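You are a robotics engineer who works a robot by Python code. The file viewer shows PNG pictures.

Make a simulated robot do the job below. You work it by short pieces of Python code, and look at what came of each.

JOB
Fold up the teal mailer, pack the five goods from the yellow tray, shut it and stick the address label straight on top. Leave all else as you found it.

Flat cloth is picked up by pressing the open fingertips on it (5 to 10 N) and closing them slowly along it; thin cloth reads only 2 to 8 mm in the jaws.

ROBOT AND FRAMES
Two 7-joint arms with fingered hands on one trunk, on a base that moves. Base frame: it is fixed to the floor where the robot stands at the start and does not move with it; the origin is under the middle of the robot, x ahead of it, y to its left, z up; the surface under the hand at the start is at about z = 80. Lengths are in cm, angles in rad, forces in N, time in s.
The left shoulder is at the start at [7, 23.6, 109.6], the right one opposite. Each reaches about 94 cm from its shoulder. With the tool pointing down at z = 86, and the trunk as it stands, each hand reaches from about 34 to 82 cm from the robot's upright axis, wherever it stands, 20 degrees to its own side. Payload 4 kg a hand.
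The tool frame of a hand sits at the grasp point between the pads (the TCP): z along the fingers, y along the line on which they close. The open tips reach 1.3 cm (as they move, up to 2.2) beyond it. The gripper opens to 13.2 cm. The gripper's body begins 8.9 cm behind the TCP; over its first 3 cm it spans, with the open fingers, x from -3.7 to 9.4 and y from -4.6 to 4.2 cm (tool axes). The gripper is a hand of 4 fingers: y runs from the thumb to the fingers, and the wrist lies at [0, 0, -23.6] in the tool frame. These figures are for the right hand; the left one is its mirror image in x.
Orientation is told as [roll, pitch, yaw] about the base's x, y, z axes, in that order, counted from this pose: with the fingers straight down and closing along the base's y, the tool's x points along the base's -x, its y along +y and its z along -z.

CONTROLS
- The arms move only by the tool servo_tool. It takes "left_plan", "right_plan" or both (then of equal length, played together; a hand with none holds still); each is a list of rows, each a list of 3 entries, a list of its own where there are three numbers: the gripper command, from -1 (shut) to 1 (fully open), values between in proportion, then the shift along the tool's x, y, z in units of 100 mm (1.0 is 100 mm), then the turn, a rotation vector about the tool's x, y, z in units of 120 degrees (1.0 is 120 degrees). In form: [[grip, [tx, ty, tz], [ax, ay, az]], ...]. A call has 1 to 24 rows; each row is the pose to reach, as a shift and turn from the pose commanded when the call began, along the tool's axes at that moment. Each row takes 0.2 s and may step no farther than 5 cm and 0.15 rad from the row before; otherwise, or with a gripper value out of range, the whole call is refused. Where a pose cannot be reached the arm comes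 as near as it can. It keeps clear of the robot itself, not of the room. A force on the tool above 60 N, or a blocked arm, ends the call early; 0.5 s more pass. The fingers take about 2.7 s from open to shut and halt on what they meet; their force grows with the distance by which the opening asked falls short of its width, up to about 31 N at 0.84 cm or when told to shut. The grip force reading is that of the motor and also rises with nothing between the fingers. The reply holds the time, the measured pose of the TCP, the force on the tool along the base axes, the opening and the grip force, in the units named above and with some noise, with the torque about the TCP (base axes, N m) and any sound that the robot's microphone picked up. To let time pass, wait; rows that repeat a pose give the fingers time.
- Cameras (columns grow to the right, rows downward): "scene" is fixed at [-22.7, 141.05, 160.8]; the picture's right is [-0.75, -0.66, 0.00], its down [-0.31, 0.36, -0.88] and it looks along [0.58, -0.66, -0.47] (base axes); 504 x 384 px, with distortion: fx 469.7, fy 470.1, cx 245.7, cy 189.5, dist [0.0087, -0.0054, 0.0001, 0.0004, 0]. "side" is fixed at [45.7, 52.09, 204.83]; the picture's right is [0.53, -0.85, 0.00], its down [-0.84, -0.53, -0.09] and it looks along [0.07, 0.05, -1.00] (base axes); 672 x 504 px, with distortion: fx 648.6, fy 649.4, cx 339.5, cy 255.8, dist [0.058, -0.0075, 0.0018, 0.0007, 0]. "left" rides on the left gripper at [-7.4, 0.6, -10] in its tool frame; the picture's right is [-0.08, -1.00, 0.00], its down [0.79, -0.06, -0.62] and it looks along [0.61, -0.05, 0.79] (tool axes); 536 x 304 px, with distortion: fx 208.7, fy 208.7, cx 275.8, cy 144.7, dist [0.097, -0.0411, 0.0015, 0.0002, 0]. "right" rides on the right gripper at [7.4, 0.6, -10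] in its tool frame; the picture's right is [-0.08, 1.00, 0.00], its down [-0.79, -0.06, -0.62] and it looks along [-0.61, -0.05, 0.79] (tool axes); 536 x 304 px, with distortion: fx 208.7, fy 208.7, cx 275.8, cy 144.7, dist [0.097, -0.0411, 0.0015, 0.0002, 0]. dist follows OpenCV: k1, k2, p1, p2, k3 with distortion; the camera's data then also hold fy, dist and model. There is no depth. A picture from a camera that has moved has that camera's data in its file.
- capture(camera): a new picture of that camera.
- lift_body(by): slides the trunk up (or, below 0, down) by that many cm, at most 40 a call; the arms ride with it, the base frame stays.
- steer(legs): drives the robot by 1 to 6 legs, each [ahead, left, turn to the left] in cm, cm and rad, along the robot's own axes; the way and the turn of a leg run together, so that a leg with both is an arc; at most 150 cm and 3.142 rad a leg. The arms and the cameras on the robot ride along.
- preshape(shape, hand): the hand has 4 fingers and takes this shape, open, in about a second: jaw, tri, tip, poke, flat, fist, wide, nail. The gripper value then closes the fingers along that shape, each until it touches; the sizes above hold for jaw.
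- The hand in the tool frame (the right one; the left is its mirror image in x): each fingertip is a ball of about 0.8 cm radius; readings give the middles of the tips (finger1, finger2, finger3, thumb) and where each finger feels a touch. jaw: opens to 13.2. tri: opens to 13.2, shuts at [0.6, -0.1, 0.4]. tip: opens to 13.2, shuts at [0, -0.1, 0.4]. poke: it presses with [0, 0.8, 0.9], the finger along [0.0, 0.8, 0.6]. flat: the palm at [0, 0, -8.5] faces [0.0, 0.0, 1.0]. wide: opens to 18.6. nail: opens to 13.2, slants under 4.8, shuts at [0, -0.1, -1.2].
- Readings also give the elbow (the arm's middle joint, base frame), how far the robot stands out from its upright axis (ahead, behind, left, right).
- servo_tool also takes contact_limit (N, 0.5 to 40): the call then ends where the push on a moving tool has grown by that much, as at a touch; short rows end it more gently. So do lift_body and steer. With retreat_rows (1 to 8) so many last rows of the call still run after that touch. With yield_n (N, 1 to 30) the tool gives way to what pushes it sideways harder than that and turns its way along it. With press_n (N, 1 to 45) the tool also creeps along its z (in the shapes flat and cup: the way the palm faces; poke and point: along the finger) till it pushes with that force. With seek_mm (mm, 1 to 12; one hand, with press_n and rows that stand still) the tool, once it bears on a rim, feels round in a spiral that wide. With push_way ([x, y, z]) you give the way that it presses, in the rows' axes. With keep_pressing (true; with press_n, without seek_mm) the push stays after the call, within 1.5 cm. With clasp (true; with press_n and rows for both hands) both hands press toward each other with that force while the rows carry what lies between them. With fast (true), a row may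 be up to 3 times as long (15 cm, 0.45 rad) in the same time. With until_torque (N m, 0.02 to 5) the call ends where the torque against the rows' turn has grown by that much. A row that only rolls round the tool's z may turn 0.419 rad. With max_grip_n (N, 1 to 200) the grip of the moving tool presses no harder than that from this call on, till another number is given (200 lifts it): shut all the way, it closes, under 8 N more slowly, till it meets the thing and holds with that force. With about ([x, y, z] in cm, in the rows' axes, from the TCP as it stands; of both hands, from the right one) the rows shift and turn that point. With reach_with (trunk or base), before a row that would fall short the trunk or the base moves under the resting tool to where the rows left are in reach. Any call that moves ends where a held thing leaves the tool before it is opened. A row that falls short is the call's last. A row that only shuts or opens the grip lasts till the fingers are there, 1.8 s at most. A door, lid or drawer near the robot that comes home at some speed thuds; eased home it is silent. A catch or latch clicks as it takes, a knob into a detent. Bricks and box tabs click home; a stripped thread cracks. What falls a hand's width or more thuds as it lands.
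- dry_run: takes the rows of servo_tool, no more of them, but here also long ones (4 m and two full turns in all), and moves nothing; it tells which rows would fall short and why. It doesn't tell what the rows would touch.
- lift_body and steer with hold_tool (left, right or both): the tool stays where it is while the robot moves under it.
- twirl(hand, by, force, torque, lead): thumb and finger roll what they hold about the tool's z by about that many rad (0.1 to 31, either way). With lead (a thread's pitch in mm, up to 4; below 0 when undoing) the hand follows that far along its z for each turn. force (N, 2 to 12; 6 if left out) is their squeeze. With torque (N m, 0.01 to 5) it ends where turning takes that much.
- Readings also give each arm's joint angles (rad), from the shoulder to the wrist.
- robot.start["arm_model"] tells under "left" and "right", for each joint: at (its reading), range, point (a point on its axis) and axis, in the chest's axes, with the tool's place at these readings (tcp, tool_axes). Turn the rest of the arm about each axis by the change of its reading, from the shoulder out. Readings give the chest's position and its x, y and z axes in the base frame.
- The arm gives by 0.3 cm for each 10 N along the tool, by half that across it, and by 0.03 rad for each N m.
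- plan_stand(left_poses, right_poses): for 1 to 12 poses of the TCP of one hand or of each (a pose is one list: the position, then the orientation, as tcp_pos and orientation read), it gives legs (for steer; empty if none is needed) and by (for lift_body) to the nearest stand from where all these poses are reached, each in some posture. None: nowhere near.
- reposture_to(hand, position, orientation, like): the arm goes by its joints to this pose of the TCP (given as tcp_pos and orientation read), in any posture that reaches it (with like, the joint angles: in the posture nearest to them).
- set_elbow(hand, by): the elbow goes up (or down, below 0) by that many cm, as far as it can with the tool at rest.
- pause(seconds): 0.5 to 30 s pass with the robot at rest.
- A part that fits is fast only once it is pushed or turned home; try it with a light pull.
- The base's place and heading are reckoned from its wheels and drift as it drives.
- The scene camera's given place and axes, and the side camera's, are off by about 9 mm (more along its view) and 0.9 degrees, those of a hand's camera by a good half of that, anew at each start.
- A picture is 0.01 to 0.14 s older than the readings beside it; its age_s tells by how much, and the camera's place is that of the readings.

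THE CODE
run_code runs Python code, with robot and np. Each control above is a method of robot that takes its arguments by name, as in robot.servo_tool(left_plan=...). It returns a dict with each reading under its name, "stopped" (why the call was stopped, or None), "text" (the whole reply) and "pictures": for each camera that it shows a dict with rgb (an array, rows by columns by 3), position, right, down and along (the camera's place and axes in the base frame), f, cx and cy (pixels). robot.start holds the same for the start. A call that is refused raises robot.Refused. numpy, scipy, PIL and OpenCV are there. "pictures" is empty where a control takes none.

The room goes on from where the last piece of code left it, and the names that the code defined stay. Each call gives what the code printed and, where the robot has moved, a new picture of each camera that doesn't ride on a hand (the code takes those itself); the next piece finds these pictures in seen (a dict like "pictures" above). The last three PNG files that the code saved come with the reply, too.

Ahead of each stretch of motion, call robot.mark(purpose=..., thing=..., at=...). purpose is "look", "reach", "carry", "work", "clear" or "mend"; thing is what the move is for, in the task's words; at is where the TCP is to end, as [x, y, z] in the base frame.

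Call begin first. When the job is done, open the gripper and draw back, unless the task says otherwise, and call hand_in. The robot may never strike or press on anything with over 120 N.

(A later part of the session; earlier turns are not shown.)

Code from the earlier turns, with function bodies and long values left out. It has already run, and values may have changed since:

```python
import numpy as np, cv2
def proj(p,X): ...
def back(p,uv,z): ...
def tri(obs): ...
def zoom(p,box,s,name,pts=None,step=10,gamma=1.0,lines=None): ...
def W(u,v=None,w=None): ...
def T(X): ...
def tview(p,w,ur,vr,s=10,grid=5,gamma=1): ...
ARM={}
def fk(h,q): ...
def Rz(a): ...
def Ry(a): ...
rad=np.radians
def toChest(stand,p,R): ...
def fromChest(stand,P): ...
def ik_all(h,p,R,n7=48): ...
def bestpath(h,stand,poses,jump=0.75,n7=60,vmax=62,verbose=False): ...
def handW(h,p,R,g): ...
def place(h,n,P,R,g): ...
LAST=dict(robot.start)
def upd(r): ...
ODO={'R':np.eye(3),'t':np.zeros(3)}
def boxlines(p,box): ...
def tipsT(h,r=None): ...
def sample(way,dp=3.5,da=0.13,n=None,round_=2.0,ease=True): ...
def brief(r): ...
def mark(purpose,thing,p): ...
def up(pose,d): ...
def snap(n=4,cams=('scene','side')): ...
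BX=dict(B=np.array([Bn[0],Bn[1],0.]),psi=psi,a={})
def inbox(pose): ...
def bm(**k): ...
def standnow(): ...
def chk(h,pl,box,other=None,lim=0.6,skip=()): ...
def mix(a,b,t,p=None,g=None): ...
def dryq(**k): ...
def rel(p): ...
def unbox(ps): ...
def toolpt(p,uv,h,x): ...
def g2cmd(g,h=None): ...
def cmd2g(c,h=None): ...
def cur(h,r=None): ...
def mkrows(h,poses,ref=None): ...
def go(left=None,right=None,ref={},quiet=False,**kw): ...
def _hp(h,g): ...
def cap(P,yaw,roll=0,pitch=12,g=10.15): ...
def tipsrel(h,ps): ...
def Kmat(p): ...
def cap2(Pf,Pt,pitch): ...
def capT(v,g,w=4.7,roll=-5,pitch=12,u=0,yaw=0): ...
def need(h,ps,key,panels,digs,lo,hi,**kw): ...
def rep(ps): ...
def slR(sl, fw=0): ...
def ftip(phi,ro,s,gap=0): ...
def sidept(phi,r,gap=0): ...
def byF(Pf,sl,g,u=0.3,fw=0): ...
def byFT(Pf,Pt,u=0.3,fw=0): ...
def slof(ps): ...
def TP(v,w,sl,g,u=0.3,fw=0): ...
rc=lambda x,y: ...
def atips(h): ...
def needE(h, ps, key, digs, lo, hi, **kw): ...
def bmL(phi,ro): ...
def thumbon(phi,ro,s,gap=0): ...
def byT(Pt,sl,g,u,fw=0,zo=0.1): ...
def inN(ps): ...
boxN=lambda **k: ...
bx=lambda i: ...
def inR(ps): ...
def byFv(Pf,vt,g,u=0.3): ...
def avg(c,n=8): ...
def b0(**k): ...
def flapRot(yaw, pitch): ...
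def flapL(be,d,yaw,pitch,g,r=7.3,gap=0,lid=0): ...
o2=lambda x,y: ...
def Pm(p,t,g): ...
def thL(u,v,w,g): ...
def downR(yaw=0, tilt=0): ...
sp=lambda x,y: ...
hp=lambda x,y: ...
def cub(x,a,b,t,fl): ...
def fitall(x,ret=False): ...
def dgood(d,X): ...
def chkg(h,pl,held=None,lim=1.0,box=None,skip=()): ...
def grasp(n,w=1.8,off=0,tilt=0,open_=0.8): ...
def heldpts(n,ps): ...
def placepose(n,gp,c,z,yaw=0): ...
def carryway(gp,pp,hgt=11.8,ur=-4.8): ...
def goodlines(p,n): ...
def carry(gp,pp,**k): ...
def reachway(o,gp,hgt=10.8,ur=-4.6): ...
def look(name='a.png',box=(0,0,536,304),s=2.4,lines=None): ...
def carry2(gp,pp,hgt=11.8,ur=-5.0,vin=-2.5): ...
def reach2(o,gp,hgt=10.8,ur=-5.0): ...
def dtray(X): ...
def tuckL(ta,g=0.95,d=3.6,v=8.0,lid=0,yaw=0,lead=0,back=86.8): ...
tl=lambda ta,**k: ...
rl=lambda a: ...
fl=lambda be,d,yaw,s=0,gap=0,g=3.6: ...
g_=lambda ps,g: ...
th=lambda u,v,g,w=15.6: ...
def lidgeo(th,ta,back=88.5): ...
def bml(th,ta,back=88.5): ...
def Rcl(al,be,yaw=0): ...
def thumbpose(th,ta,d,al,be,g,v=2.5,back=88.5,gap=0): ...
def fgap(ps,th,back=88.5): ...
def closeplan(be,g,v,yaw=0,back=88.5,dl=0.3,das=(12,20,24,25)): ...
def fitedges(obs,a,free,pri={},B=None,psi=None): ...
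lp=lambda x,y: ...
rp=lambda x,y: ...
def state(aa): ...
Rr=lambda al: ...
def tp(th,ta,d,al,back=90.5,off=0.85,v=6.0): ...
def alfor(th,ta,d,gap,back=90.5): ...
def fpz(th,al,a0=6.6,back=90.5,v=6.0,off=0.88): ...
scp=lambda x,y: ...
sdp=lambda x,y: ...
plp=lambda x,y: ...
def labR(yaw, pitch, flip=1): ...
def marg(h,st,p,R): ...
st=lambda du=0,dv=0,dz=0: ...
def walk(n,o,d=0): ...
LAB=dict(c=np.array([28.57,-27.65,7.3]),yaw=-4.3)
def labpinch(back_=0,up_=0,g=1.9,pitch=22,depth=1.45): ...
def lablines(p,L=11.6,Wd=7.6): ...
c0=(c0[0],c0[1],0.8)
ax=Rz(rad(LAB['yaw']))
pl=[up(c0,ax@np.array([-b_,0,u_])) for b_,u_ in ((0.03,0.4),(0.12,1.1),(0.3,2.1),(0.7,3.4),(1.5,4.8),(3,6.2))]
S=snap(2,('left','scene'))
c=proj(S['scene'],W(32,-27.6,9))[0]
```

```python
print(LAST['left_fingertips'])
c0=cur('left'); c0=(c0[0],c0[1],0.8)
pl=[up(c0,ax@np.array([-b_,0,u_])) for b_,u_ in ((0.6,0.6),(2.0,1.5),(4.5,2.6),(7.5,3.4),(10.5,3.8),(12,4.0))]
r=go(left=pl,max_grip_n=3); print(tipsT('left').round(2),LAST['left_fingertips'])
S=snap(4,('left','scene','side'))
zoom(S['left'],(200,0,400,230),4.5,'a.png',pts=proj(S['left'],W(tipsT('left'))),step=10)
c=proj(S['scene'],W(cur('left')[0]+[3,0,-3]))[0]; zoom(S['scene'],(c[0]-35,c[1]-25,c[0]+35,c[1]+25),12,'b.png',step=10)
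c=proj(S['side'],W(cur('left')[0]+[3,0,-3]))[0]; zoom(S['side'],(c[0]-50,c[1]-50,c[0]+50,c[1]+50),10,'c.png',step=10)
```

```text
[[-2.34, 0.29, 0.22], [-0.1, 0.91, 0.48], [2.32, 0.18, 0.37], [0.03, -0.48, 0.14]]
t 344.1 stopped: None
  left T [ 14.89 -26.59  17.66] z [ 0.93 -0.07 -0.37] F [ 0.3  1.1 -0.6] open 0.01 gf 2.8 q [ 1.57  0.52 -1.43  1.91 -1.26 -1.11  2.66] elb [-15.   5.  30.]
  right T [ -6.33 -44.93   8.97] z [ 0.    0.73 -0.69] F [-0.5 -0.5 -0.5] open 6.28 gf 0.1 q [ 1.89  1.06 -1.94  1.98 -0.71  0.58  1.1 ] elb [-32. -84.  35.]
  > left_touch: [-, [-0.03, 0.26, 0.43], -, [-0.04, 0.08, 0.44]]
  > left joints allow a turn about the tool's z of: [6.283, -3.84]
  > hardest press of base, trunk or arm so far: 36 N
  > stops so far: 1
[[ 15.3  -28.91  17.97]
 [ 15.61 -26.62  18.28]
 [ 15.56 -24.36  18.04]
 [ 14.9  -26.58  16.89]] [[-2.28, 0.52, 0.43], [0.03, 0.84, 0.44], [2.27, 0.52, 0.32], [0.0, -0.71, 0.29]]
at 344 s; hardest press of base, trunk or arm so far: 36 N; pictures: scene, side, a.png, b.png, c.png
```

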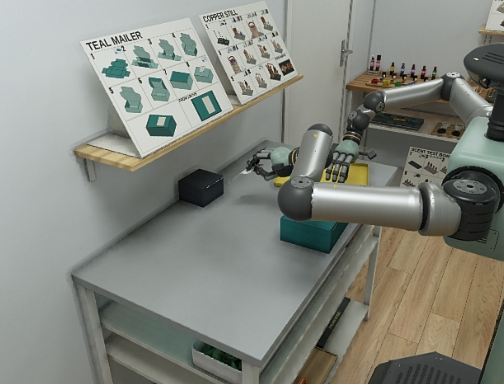

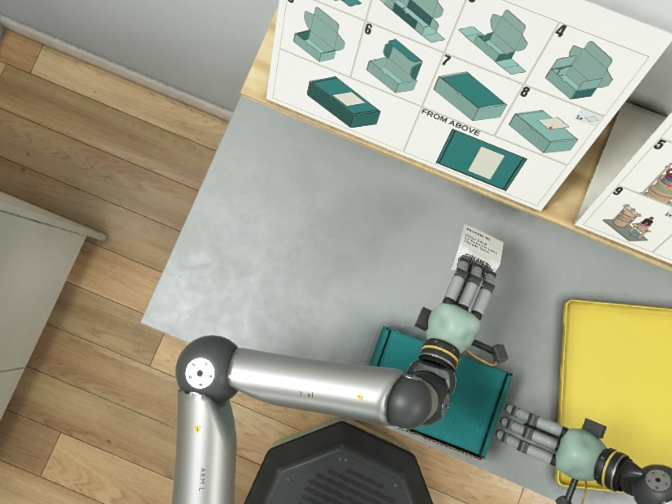

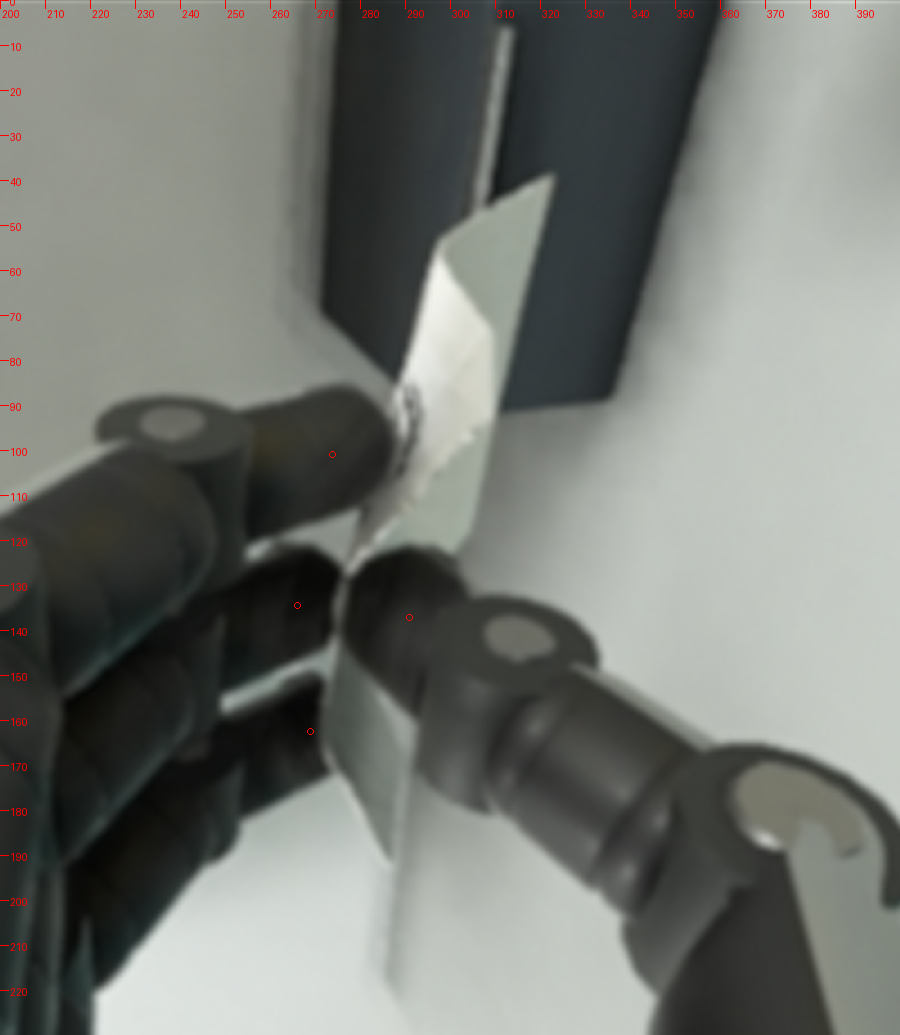

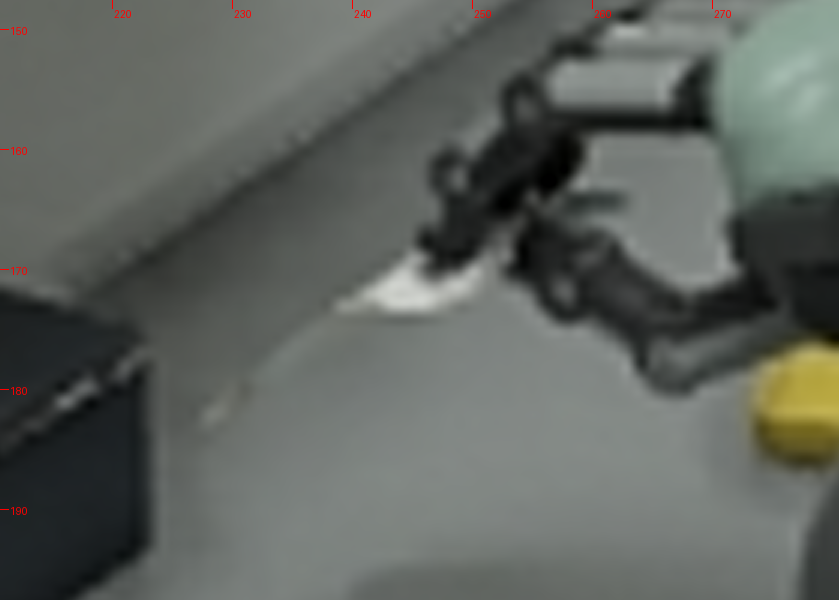

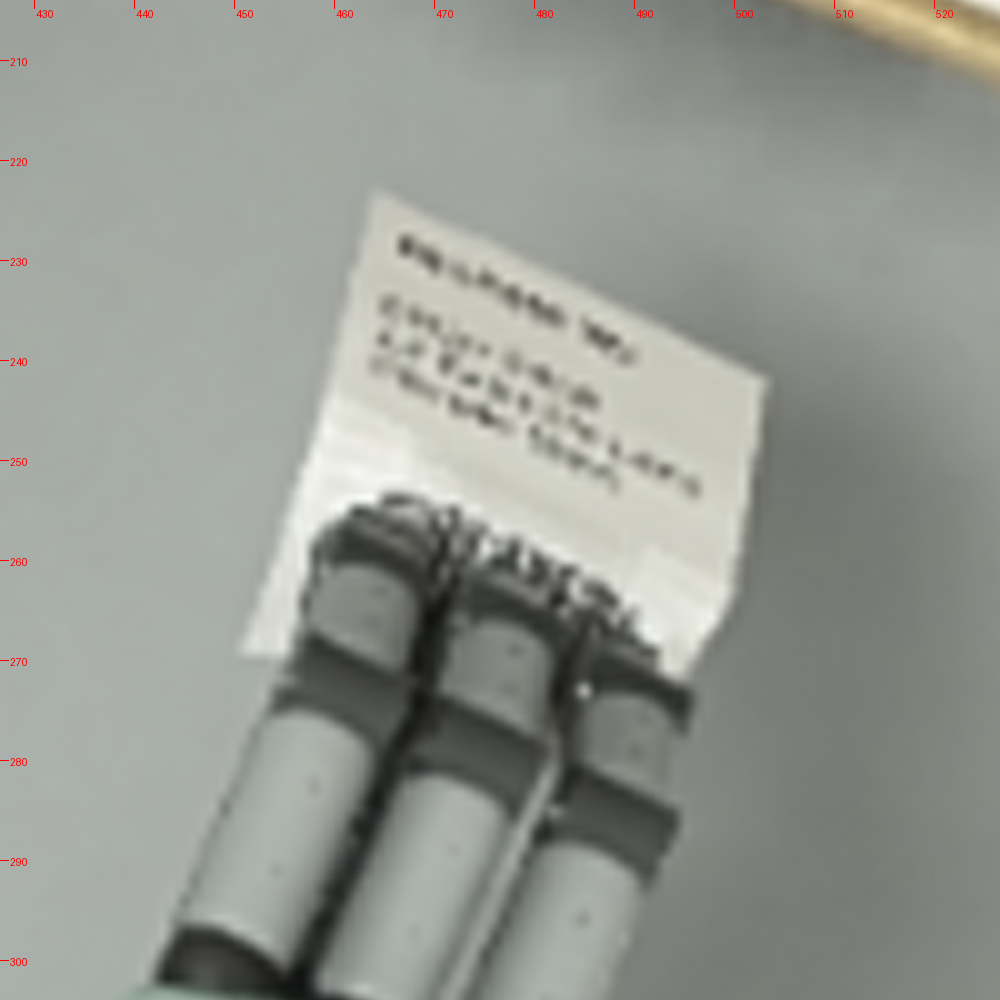

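```python
P3=cur('left')[0]+[3,0,-3]
c1=proj(S['scene'],W(P3))[0]; c2=proj(S['side'],W(P3))[0]
scp=lambda x,y:np.array([c1[0]-35+x/12,c1[1]-25+y/12]); sdp=lambda x,y:np.array([c2[0]-50+x/10,c2[1]-50+y/10]); hp=lambda x,y:np.array([200+x/4.5,y/4.5])
LC={'farR':[(S['left'],hp(555,174)),(S['side'],sdp(768,376))],
    'farL':[(S['left'],hp(463,552)),(S['side'],sdp(376,187)),(S['scene'],scp(200,430))],
    'midR':[(S['left'],hp(440,243)),(S['side'],sdp(736,590))],
    'midL':[(S['side'],sdp(330,400)),(S['scene'],scp(335,305))],
    'nearL':[(S['left'],hp(392,863)),(S['side'],sdp(238,655))]}
p0,R0,_=cur('left'); LP={}
for k,o in LC.items():
    X,e=tri(o); X=T(X); LP[k]=(X-p0)@R0; print(k,X.round(2),np.round(e,2),'tool',LP[k].round(2),'lvl',((X-p0)@Rz(rad(-4.3))).round(2))
print('far edge', np.degrees(np.arctan2(*(lambda d:(-d[0],d[1]))(R0@(LP['farL']-LP['farR'])))).round(1), np.linalg.norm(LP['farL']-LP['farR']).round(2))
print('side only',T(back(S['side'],[sdp(376,187),sdp(768,376)],80+10.5)).round(2))
tview(S['side'],8.05,(-17,4),(-44,-15),36,grid=0).save('a.png')
```

```text
farR [ 22.4  -30.84  10.66] [0.06 0.06] tool [-3.68 -3.62  9.84] lvl [ 7.8  -3.68 -7.  ]
farL [ 22.67 -22.93  11.33] [0.15 0.18 0.13] tool [ 4.23 -3.17  9.28] lvl [ 7.49  4.22 -6.33]
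midR [ 17.88 -30.7   15.4 ] [0.02 0.02] tool [-3.87 -0.87  3.89] lvl [ 3.29 -3.88 -2.26]
midL [ 18.27 -23.08  15.91] [0.11 0.11] tool [ 3.75 -0.51  3.53] lvl [ 3.11  3.75 -1.75]
nearL [ 13.53 -23.17  17.43] [0.15 0.15] tool [ 3.29 -0.83 -1.43] lvl [-1.62  3.3  -0.23]
far edge -2.0 7.93
side only [[ 22.92 -23.21  10.5 ]
 [ 22.41 -30.81  10.5 ]]
at 344 s; hardest press of base, trunk or arm so far: 36 N; pictures: a.png
```

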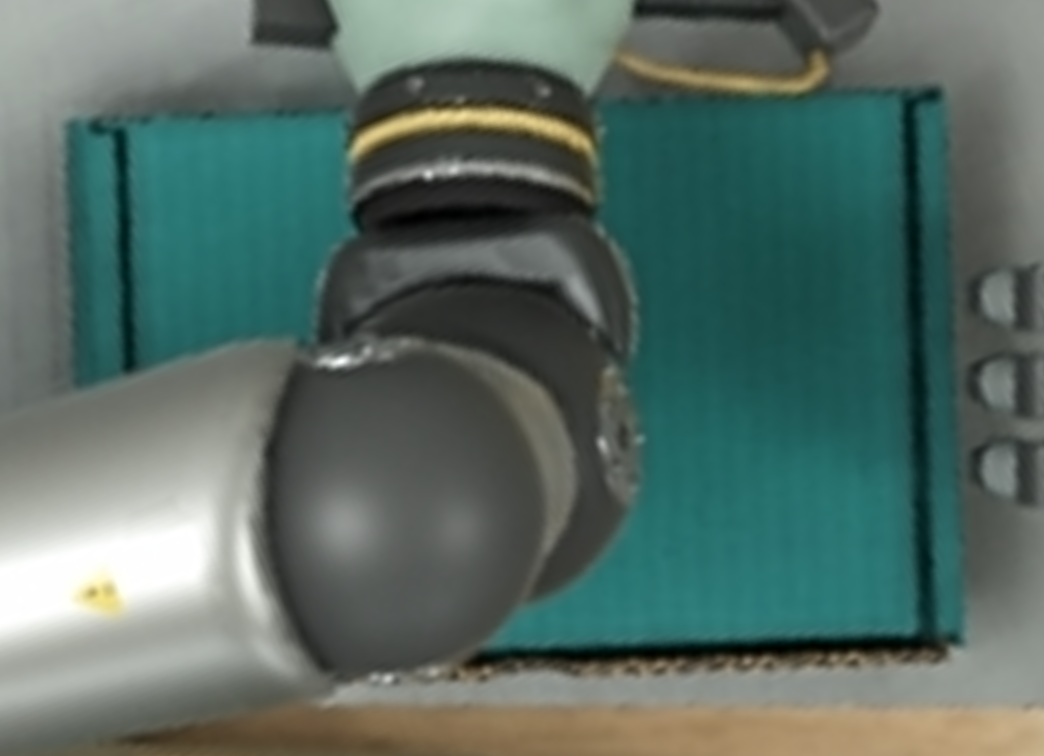

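```python
BX['B']=np.array([-6.7,-29.4,0]); BX['psi']=rad(1.9); BX['a'].update(back=89.5,lid=91,tuck=87,front=88.5)
def pinR(u,v,w,lean=12,g=3.0): return inbox(place('right','fm',[u,v,w],Ry(-rad(lean))@downR(90,0),g))
print(tipsrel('right',pinR(4.5,-0.8,8.8)))
for du in (-15,-19,-23):
    s_=st(du)
    print(du,'L',[marg('left',s_,rel([u,v,w]),labR(1.9,pt)) for u,v,w,pt in ((-1.7,-1.6,14.7,22),(-4,-1.6,10.3,35),(-5,9,10,45))])
    print('    R',[marg('right',s_,*pinR(u,-0.8,8.8,ln)[:2]) for u,ln in ((4.5,12),(-5,12),(4.5,22))])
print(ODO)
```

```text
{'fc': [4.5, -3.1, 8.8], 'fm': [4.5, -0.8, 8.8], 'fo': [4.5, 1.5, 8.8], 'th': [10.5, -0.8, 10.2]}
-15 L [(0.29, [1.09, 0.44, -1.3, 2.1, 0.01, -1.72, 1.34]), (0.3, [2.29, -0.1, -2.27, 2.04, -1.11, -0.47, -2.55]), (0.15, [2.35, 0.28, -2.34, 2.22, -0.97, -0.42, -2.85])]
    R [(0.12, [2.01, -0.28, -2.43, 0.78, -0.97, 0.79, -0.43]), (0.37, [2.14, -0.03, -2.13, 1.37, -1.06, 0.46, -0.23]), (0.31, [1.97, -0.09, -2.03, 1.03, -1.15, 0.26, -0.48])]
-19 L [(0.39, [1.07, 0.42, -1.23, 1.99, 0.01, -1.62, 1.29]), (0.3, [0.8, 0.29, -0.95, 1.98, -0.01, -1.71, 1.03]), (0.19, [0.52, 0.22, -0.49, 2.12, 0.06, -1.82, 0.53])]
    R [(0.08, [1.46, -0.32, -0.09, 0.31, -0.8, -1.57, -2.09]), (0.3, [2.06, -0.1, -2.15, 1.13, -1.11, 0.51, -0.38]), (0.18, [1.88, -0.22, -2.07, 0.65, -1.18, 0.35, -0.68])]
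-23 L [(0.48, [1.1, 0.32, -1.38, 1.8, 0.94, -1.52, 0.48]), (0.38, [0.81, 0.25, -0.89, 1.86, -0.03, -1.63, 0.98]), (0.26, [0.56, 0.15, -0.42, 1.99, -0.04, -1.75, 0.53])]
    R [None, (0.19, [1.94, -0.21, -2.13, 0.76, -1.24, 0.54, -0.63]), (0.12, [1.43, -0.28, -0.27, 0.39, -0.8, -1.39, -2.04])]
{'R': array([[ 1.,  0.,  0.],
       [-0.,  1., -0.],
       [-0.,  0.,  1.]]), 't': array([0.114, 0.704, 0.   ])}
at 344 s; hardest press of base, trunk or arm so far: 36 N; pictures: none, as the robot has not moved
```

```python
mark('carry','address label',cur('left')[0]+[-16.5,0.7,0])
r=upd(robot.steer(legs=[[-16.5,0,0]])); brief(r); stand=standnow(); print(stand,LAST['left_fingertips'])
S=snap(5,('left','scene','side','right'))
b=bm()
zoom(S['left'],(150,0,536,304),3,'a.png',lines=boxlines(S['left'],b),pts=proj(S['left'],W(tipsT('left'))),step=10)
p0,R0,_=cur('left')
c=proj(S['side'],W(-3,-32,10))[0]; zoom(S['side'],(c[0]-80,c[1]-75,c[0]+100,c[1]+75),6.5,'b.png',lines=boxlines(S['side'],b),pts=proj(S['side'],W(np.r_[tipsT('left'),tipsT('right'),[p0+R0@v for v in LP.values()]])),step=10)
zoom(S['right'],(150,0,536,304),3,'c.png',lines=boxlines(S['right'],b),pts=proj(S['right'],W(np.r_[tipsT('right'),[p0+R0@v for v in LP.values()]])),step=10)
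```

```text
t 345.9 stopped: None
  left T [ -1.7  -26.04  17.74] z [ 0.93 -0.07 -0.37] F [ 0.2 -0.4  1.4] open 0.01 gf 3.3 q [ 1.56  0.52 -1.43  1.91 -1.26 -1.11  2.66] elb [-31.   6.  30.]
  right T [-22.94 -44.11   9.01] z [ 0.01  0.73 -0.69] F [-0.7  0.2  0.2] open 6.28 gf 0.0 q [ 1.89  1.06 -1.94  1.98 -0.71  0.58  1.1 ] elb [-49. -84.  35.]
  > left_touch: [-, [-0.06, 0.27, 0.43], -, [-0.03, 0.01, 0.4]]
  > hardest press of base, trunk or arm so far: 36 N
  > stops so far: 1
(np.float64(-71.48259260554042), np.float64(-29.905236201694347), np.float64(-0.04638311504399414), np.float64(29.47)) [[-2.28, 0.52, 0.43], [0.03, 0.84, 0.44], [2.27, 0.52, 0.32], [0.0, -0.71, 0.29]]
at 346 s; hardest press of base, trunk or arm so far: 36 N; pictures: scene, side, a.png, b.png, c.png
```

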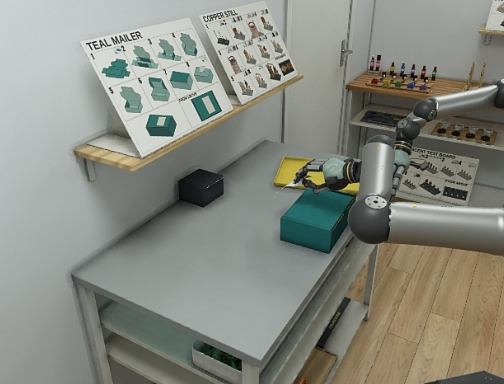

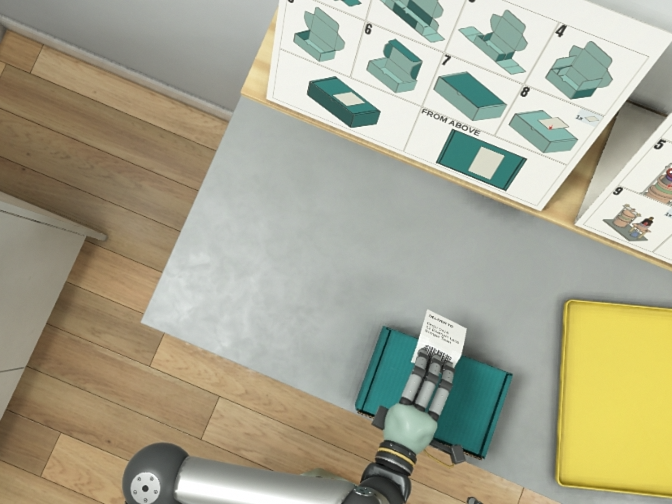

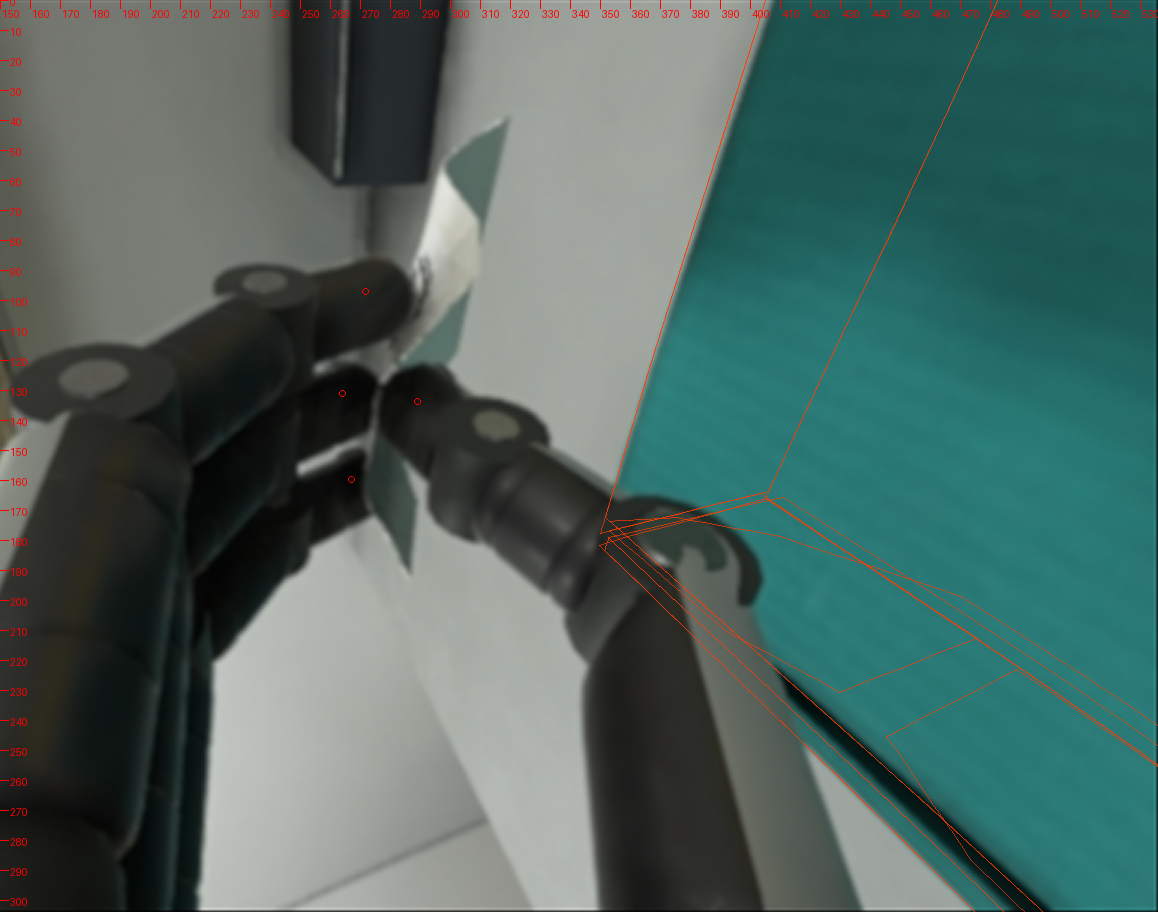

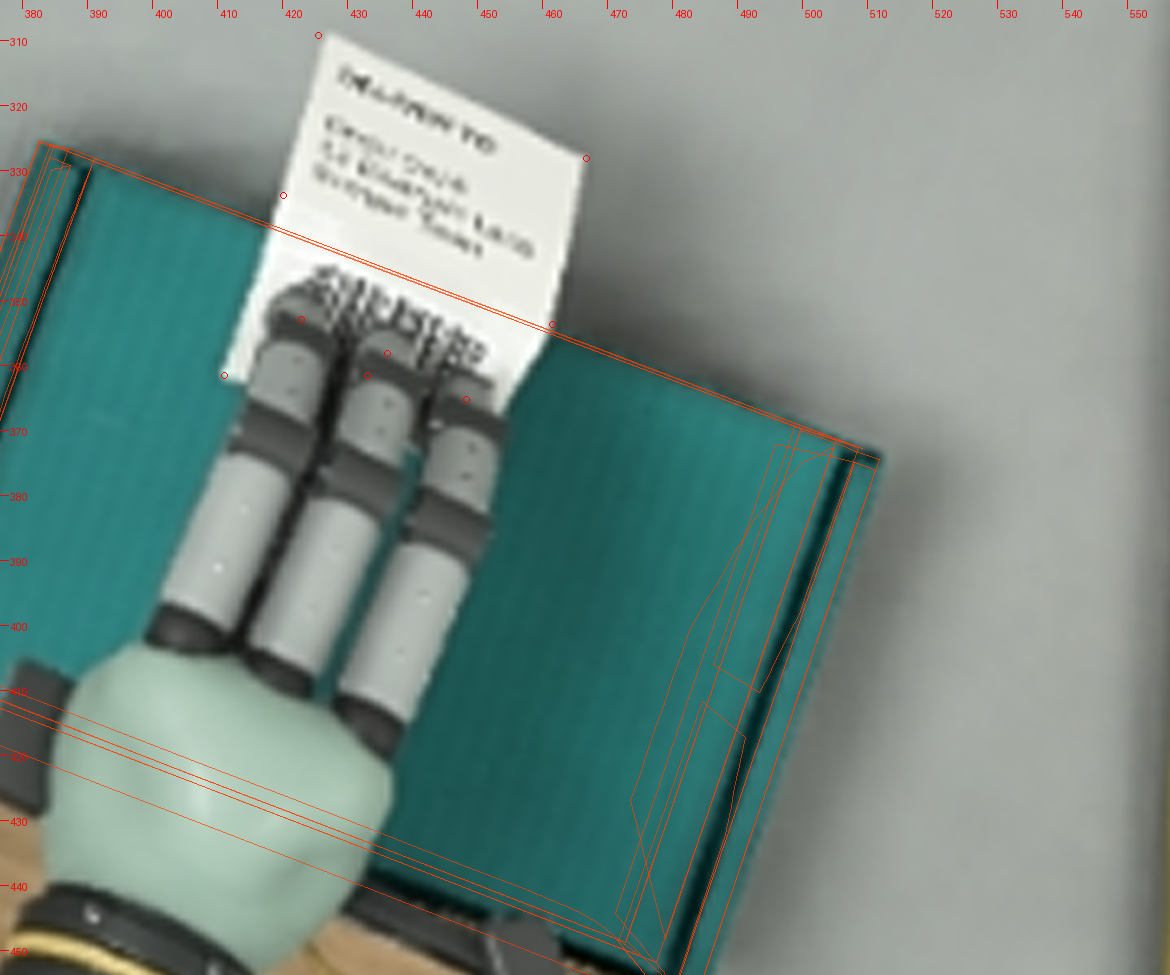

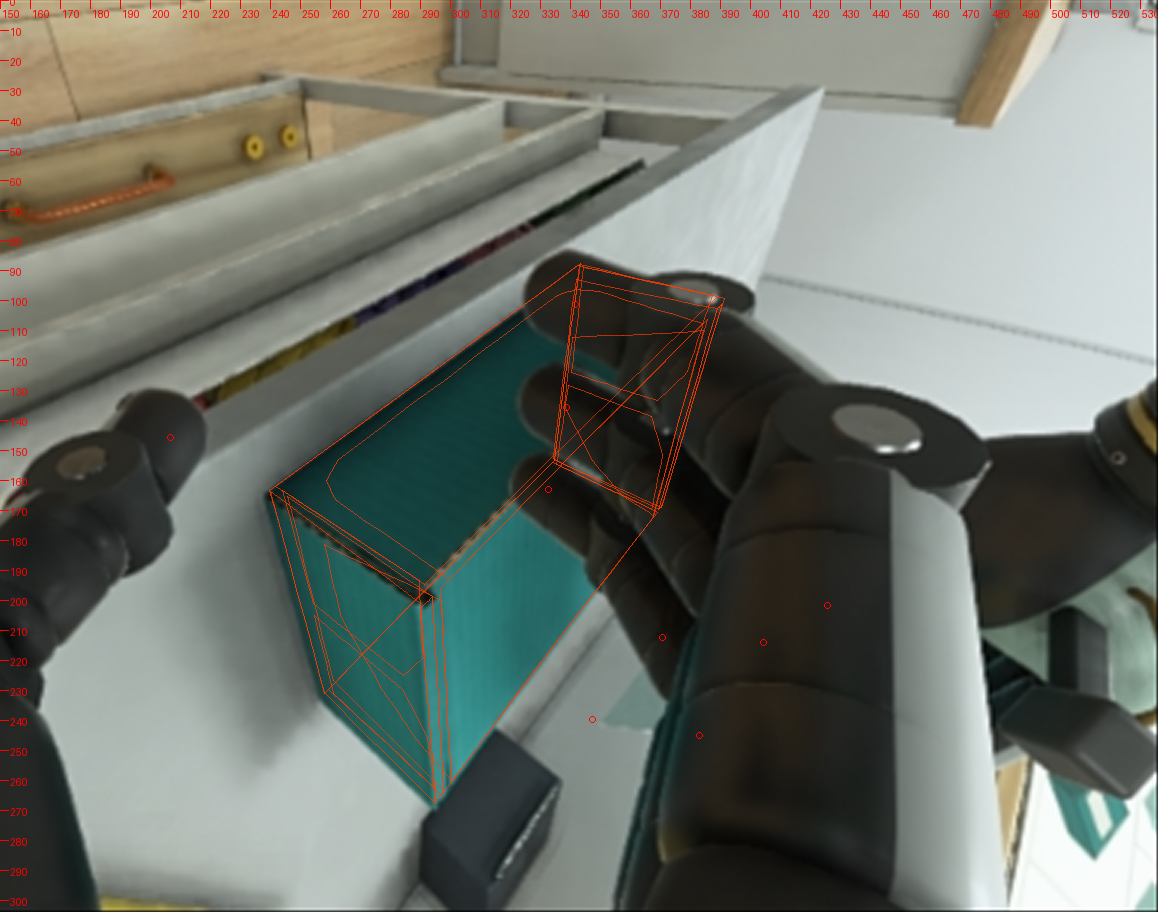

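```python
FE=np.array([0.15,-3.2,9.65])   # middle of the label's far edge in the left tool frame
TGT=np.array([6.0,-1.7,8.0])
def hov(h,pitch=22,dyaw=-0.4,tgt=None):
    R=labR(np.degrees(BX['psi'])+dyaw,pitch); return (rel((TGT if tgt is None else tgt)+[0,0,h])-R@FE,R,0.8)
cl=cur('left'); cl=(cl[0],cl[1],0.8); cr=cur('right'); H1=hov(1.4)
RH=pinR(7,-13,14,20,3.0)
wayR=[cr,mix(cr,RH,.25,p=rel([-12,-20,13])),mix(cr,RH,.8,p=rel([3,-20,15])),RH]
plR=sample(wayR,dp=4,da=.135,round_=3)
plL=sample([cl,up(H1,[0.5,.3,0.8]),H1],n=len(plR),round_=1)
chk('right',plR,bm(),other=lambda i:handW('left',*plL[i]),lim=2.5); print(unbox(H1)[0])
print(dryq(left=plL,right=plR))
def lowway(pend=34,hend=2.35,n=9):
    H0=hov(0); E=rel(TGT); d0=unbox(H0)[0]-TGT; r0=np.hypot(d0[0],d0[2]); a0=np.arctan2(d0[2],-d0[0]); a1=np.arcsin(hend/r0); out=[]
    for t in np.linspace(0,1,n+1)[1:]:
        a=a0+(a1-a0)*t; out.append((rel(TGT+[-r0*np.cos(a),d0[1],r0*np.sin(a)]),labR(np.degrees(BX['psi'])-0.4,22+(pend-22)*t),0.8))
    return out
for pe,he in ((22,3.2),(28,2.9),(34,2.7)):
    lw=lowway(pe,he); print(pe,he,unbox(lw[-1])[0].round(2),tipsrel('left',lw[-1])['th']); chk('left',lw[-1:],bm(),other=handW('right',*pinR(4.5,-.9,8.8,20)),lim=1.5)
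    m,Pq=bestpath('left',stand,[(p,R) for p,R,g in plL[::2]+lw],n7=100); print(m,Pq[0].round(2),Pq[-1].round(2))
m,Pq=bestpath('right',stand,[(p,R) for p,R,g in plR+[pinR(4.5,-.9,8.8,20),pinR(0,-.9,8.8,20),pinR(-5,-.9,8.8,20)]],n7=100); print(m,Pq[::4].round(2))
```

```text
right 16 rows; near: []
[-1.749 -1.796 15.982]
left hand would fall short: row 6, 7, 8, 9, 10, 11, 12, 13, 14, 15, 16 (row 6: joint 5, 7 at its end (1 is at the shoulder); short by 0.6 cm and 0.017
22 3.2 [-3.65 -1.8  11.2 ] [-3.7, -1.8, 10.1]
left 1 rows; near: [(0.2, 0, 'th', 'front'), (0.3, 0, 'th', 'lid'), (0.3, 0, 'th', 'tuck'), (1.4, 0, 'thT', 'lid'), (2.0, 0, 'foT', 'other.fo'), (2.1, 0, 'fcT', 'other.fc'), (2.1, 0, 'fmT', 'other.fm'), (2.2, 0, 'fc', 'other.fc'), (2.2, 0, 'fm', 'other.fm'), (2.2, 0, 'fmT', 'other.fc')]
0.3093724047683234 [ 0.93  0.41 -0.75  1.95 -0.85 -1.4   1.67] [ 1.22  0.45 -1.57  2.07  0.29 -1.69  1.3 ]
28 2.9 [-3.75 -1.8  10.9 ] [-3.9, -1.8, 9.8]
left 1 rows; near: [(0.4, 0, 'th', 'front'), (0.4, 0, 'th', 'lid'), (0.4, 0, 'th', 'tuck'), (1.1, 0, 'thT', 'lid'), (2.2, 0, 'fc', 'other.fc'), (2.2, 0, 'fcT', 'other.fc'), (2.2, 0, 'fm', 'other.fm'), (2.2, 0, 'fmT', 'other.fm'), (2.2, 0, 'fo', 'other.fo'), (2.2, 0, 'foT', 'other.fo')]
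0.29178653269453947 [ 0.93  0.41 -0.75  1.95 -0.85 -1.4   1.67] [ 0.97  0.39 -1.21  2.06  0.03 -1.72  1.24]
34 2.7 [-3.8 -1.8 10.7] [-4.0, -1.8, 9.6]
left 1 rows; near: [(0.4, 0, 'th', 'lid'), (0.5, 0, 'th', 'tuck'), (0.7, 0, 'th', 'front'), (0.9, 0, 'thT', 'lid'), (2.2, 0, 'fc', 'other.fc'), (2.2, 0, 'fm', 'other.fm'), (2.2, 0, 'fo', 'other.fo'), (2.3, 0, 'fm', 'other.fc'), (2.3, 0, 'fmT', 'other.fm'), (2.3, 0, 'fo', 'other.fm')]
0.2454357059637673 [ 0.93  0.41 -0.75  1.95 -0.85 -1.4   1.67] [ 0.84  0.3  -1.03  2.04  0.04 -1.76  1.06]
0.25546756063837184 [[ 1.81  1.04 -1.8   1.92 -0.84  0.59  1.  ]
 [ 2.13  0.78 -2.08  1.63 -1.    0.77  0.45]
 [ 2.17  0.48 -2.19  1.36 -1.08  0.75 -0.03]
 [ 2.14  0.25 -2.25  1.13 -1.09  0.62 -0.45]
 [ 1.95 -0.15 -2.08  0.85 -1.16  0.36 -0.58]]
at 346 s; hardest press of base, trunk or arm so far: 36 N; pictures: scene, side
```

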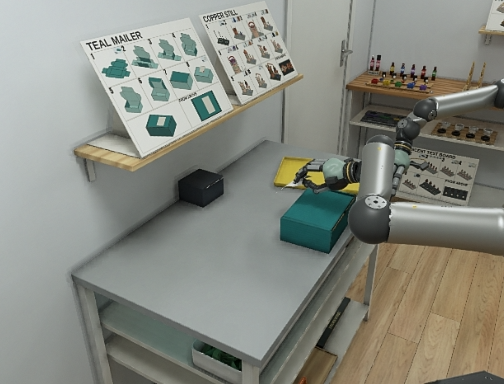

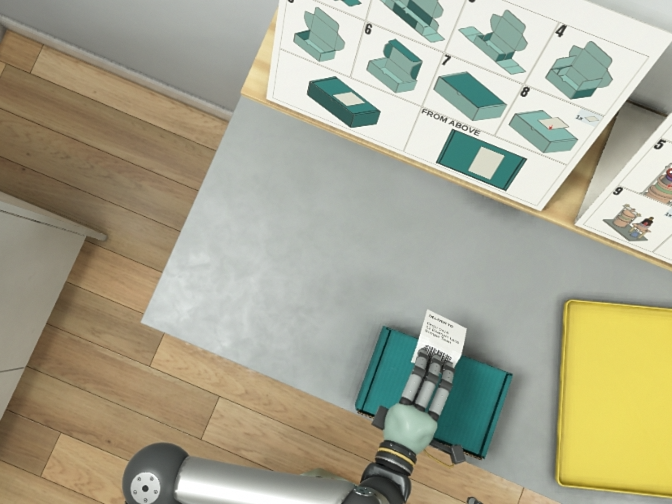

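```python
def fam(h,pose,n=12):
    Q=ik_all(h,*toChest(stand,*pose[:2]),160); A=ARM[h]; Q=Q[np.argsort(Q[:,6])]
    print(pose[0].round(1),len(Q))
    for q in Q[np.linspace(0,len(Q)-1,n).astype(int)]: print('   ',q.round(2),fromChest(stand,fk(h,q)[2][3]).round(0),round(float(np.minimum(q-A['lo'],A['hi']-q).min()),2))
fam('left',cl,14); fam('left',H1,14); fam('left',lowway(30,2.85)[-1],14)
```

```text
[ -1.7 -26.   17.7] 111
    [ 2.36  0.1  -2.46  1.95 -0.75 -0.7  -3.  ] [-38.  -7.  53.] 0.0
    [ 0.59 -0.19 -0.54  1.9   1.24 -1.14 -0.85] [-43. -16.   3.] 0.21
    [ 0.69  0.04 -0.73  1.9   1.22 -1.28 -0.55] [-40.  -9.   4.] 0.24
    [ 0.75  0.2  -0.85  1.92  1.05 -1.36 -0.21] [-38.  -4.   6.] 0.42
    [ 0.77  0.28 -0.87  1.95  0.79 -1.39  0.09] [-38.  -1.   7.] 0.56
    [ 0.78  0.35 -0.85  1.97  0.45 -1.41  0.43] [-38.   2.   7.] 0.54
    [ 0.79  0.38 -0.81  1.98  0.13 -1.41  0.74] [-38.   3.   8.] 0.53
    [ 0.82  0.4  -0.76  1.98 -0.25 -1.41  1.08] [-38.   4.   9.] 0.53
    [ 0.87  0.41 -0.74  1.97 -0.57 -1.4   1.38] [-37.   4.  10.] 0.55
    [ 0.95  0.42 -0.76  1.94 -0.9  -1.38  1.72] [-35.   4.  13.] 0.57
    [ 1.07  0.44 -0.85  1.91 -1.12 -1.34  2.02] [-34.   4.  16.] 0.34
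    [ 1.28  0.49 -1.09  1.9  -1.25 -1.24  2.36] [-32.   6.  22.] 0.22
    [ 1.62  0.52 -1.5   1.9  -1.2  -1.07  2.66] [-31.   6.  31.] 0.26
    [ 2.06  0.38 -2.06  1.93 -1.   -0.86  3.  ] [-33.   2.  44.] 0.0
[ -8.4 -31.3  16. ] 46
    [ 2.16 -0.02 -2.12  1.95 -1.4  -0.72 -2.58] [-34. -12.  48.] 0.07
    [ 2.37 -0.2  -2.34  1.99 -1.14 -0.57 -2.47] [-39. -17.  52.] 0.2
    [ 2.53 -0.39 -2.5   2.01 -0.91 -0.47 -2.36] [-44. -23.  54.] 0.01
    [ 1.45  0.34 -1.8   1.98  1.16 -1.79  0.66] [-30.   0.  25.] 0.22
    [ 1.37  0.38 -1.68  2.01  0.93 -1.75  0.77] [-31.   2.  23.] 0.25
    [ 1.26  0.41 -1.53  2.03  0.64 -1.72  0.92] [-32.   3.  20.] 0.28
    [ 1.19  0.42 -1.43  2.04  0.43 -1.71  1.04] [-32.   3.  18.] 0.3
    [ 1.11  0.41 -1.29  2.05  0.15 -1.7   1.19] [-33.   3.  16.] 0.31
    [ 1.05  0.39 -1.19  2.05 -0.05 -1.7   1.3 ] [-34.   2.  14.] 0.31
    [ 0.98  0.36 -1.06  2.05 -0.33 -1.7   1.45] [-35.   1.  12.] 0.3
    [ 0.93  0.31 -0.97  2.04 -0.54 -1.72  1.57] [-35.   0.  11.] 0.29
    [ 0.87  0.24 -0.85  2.02 -0.82 -1.74  1.72] [-36.  -2.   9.] 0.27
    [ 0.83  0.17 -0.75  2.   -1.04 -1.77  1.83] [-36.  -4.   8.] 0.24
    [ 0.76  0.03 -0.6   1.96 -1.38 -1.84  1.98] [-38.  -9.   6.] 0.08
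[-10.4 -31.3  10.8] 44
    [ 2.07  0.01 -2.09  1.96 -1.38 -0.67 -2.62] [-33. -11.  45.] 0.08
    [ 2.3  -0.17 -2.32  2.   -1.11 -0.53 -2.51] [-38. -16.  51.] 0.23
    [ 2.46 -0.36 -2.48  2.02 -0.87 -0.43 -2.4 ] [-43. -22.  53.] 0.04
    [ 1.35  0.33 -1.77  1.98  1.22 -1.84  0.58] [-30.  -0.  22.] 0.17
    [ 1.21  0.37 -1.59  2.02  0.89 -1.78  0.74] [-32.   1.  18.] 0.23
    [ 1.13  0.39 -1.47  2.03  0.66 -1.76  0.85] [-33.   2.  16.] 0.25
    [ 1.05  0.39 -1.35  2.04  0.45 -1.74  0.96] [-34.   2.  14.] 0.27
    [ 0.96  0.38 -1.21  2.05  0.16 -1.73  1.11] [-35.   2.  11.] 0.28
    [ 0.89  0.35 -1.1   2.05 -0.06 -1.73  1.23] [-36.   1.  10.] 0.28
    [ 0.84  0.32 -1.    2.05 -0.27 -1.73  1.34] [-37.   0.   8.] 0.27
    [ 0.77  0.25 -0.87  2.04 -0.56 -1.75  1.49] [-38.  -2.   6.] 0.26
    [ 0.72  0.19 -0.77  2.02 -0.78 -1.77  1.6 ] [-39.  -4.   5.] 0.24
    [ 0.68  0.11 -0.68  2.01 -1.01 -1.8   1.72] [-40.  -6.   4.] 0.21
    [ 0.62 -0.04 -0.52  1.96 -1.37 -1.87  1.87] [-42. -11.   3.] 0.1
at 346 s; hardest press of base, trunk or arm so far: 36 N; pictures: none, as the robot has not moved
```

```python
mark('carry','address label',H1[0])
r=upd(robot.set_elbow(hand='left',by=-16)); brief(r)
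cl=cur('left'); cl=(cl[0],cl[1],0.8)
plL=sample([cl,up(H1,[0.5,.3,0.8]),H1],n=len(plR),round_=1)
print(dryq(left=plL,right=plR)); print(dryq(left=plL[::2]+[H1,hov(0)]+lowway(30,2.85)))
```

```text
t 347.5 stopped: None
  left T [ -1.66 -25.86  17.73] z [ 0.93 -0.07 -0.37] F [-0.  -0.1  0.5] open 0.01 gf 3.2 q [ 0.99  0.41 -0.77  1.94 -1.06 -1.38  1.89] elb [-35.   4.  14.]
  right T [-22.98 -44.11   9.02] z [ 0.    0.73 -0.69] F [-0.  -0.2  0.5] open 6.28 gf 0.1 q [ 1.89  1.06 -1.94  1.98 -0.71  0.58  1.1 ] elb [-48. -84.  35.]
  > left_touch: [-, [-0.06, 0.13, 0.36], -, [0.05, 0.09, 0.38]]
  > hardest press of base, trunk or arm so far: 36 N
  > stops so far: 1
every row is in reach
every row is in reach
at 347 s; hardest press of base, trunk or arm so far: 36 N; pictures: scene, side
```

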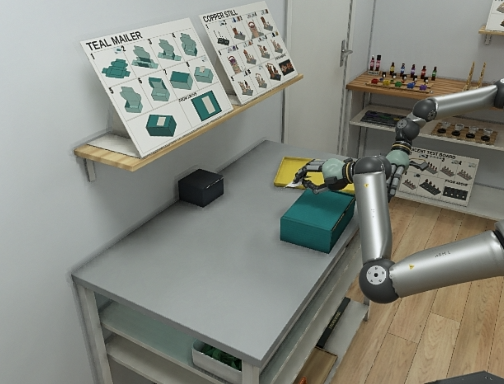

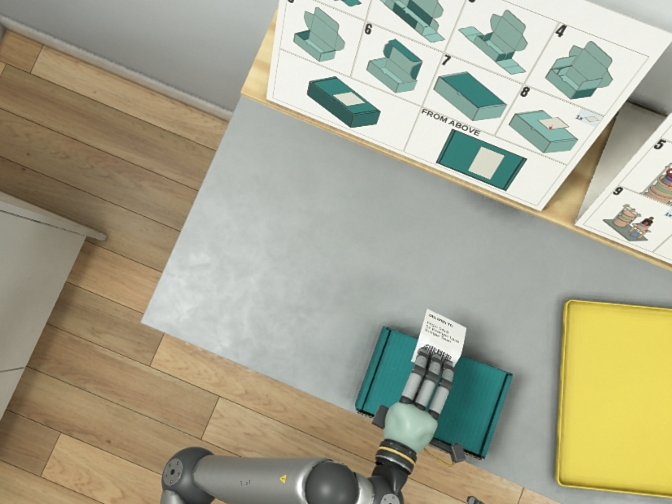

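```python
mark('carry','address label',H1[0])
r=go(left=plL,right=plR); print(atips('right'))
S=snap(6,('left','scene','side','right'))
b=bm(); p0,R0,_=cur('left'); pts=[p0+R0@v for v in LP.values()]
tl_=[np.concatenate([np.linspace(rel([a0,b0_,8.0]),rel([a1,b1,8.0]),6) for (a0,b0_),(a1,b1) in (((6,2.1),(6,-5.5)),((6,-5.5),(-5.6,-5.5)),((-5.6,-5.5),(-5.6,2.1)),((-5.6,2.1),(6,2.1)))])]
zoom(S['left'],(230,0,450,230),4.5,'a.png',lines=boxlines(S['left'],{'lid':b['lid']})+[proj(S['left'],W(tl_[0]))],pts=proj(S['left'],W(np.array(pts))),step=10)
c2=proj(S['side'],W(-5,-31,9))[0]; zoom(S['side'],(c2[0]-70,c2[1]-65,c2[0]+80,c2[1]+65),8,'b.png',lines=[proj(S['side'],W(tl_[0]))],pts=proj(S['side'],W(np.array(pts))),step=10)
c1=proj(S['scene'],W(-4,-31,10))[0]; zoom(S['scene'],(c1[0]-40,c1[1]-30,c1[0]+40,c1[1]+30),12,'c.png',lines=[proj(S['scene'],W(tl_[0]))],pts=proj(S['scene'],W(np.array(pts))),step=10)
```

```text
t 351.2 stopped: None
  left T [ -8.34 -31.17  15.99] z [ 0.93  0.02 -0.37] F [ 0.7 -0.3 -0.1] open 0.01 gf 2.9 q [ 0.82  0.15 -0.74  2.01 -1.07 -1.79  1.83] elb [-37.  -5.   8.]
  right T [  3.34 -42.09  15.52] z [ 0.34  0.01 -0.94] F [-0.9  0.1  0.3] open 4.47 gf 0.0 q [ 2.08  0.06 -2.22  0.96 -1.08  0.51 -0.67] elb [-35. -55.  45.]
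  > left_touch: [-, [0.07, 0.19, 0.34], -, [-0.04, 0.04, 0.32]]
  > left joints allow a turn about the tool's z of: [4.887, -2.269]
  > right joints allow a turn about the tool's z of: [4.014, -2.618]
  > hardest press of base, trunk or arm so far: 36 N
  > stops so far: 1
[[6.89, -15.38, 13.9], [6.98, -12.99, 14.09], [6.87, -10.67, 13.89], [12.71, -13.0, 16.37]]
at 351 s; hardest press of base, trunk or arm so far: 36 N; pictures: scene, side, a.png, b.png, c.png
```

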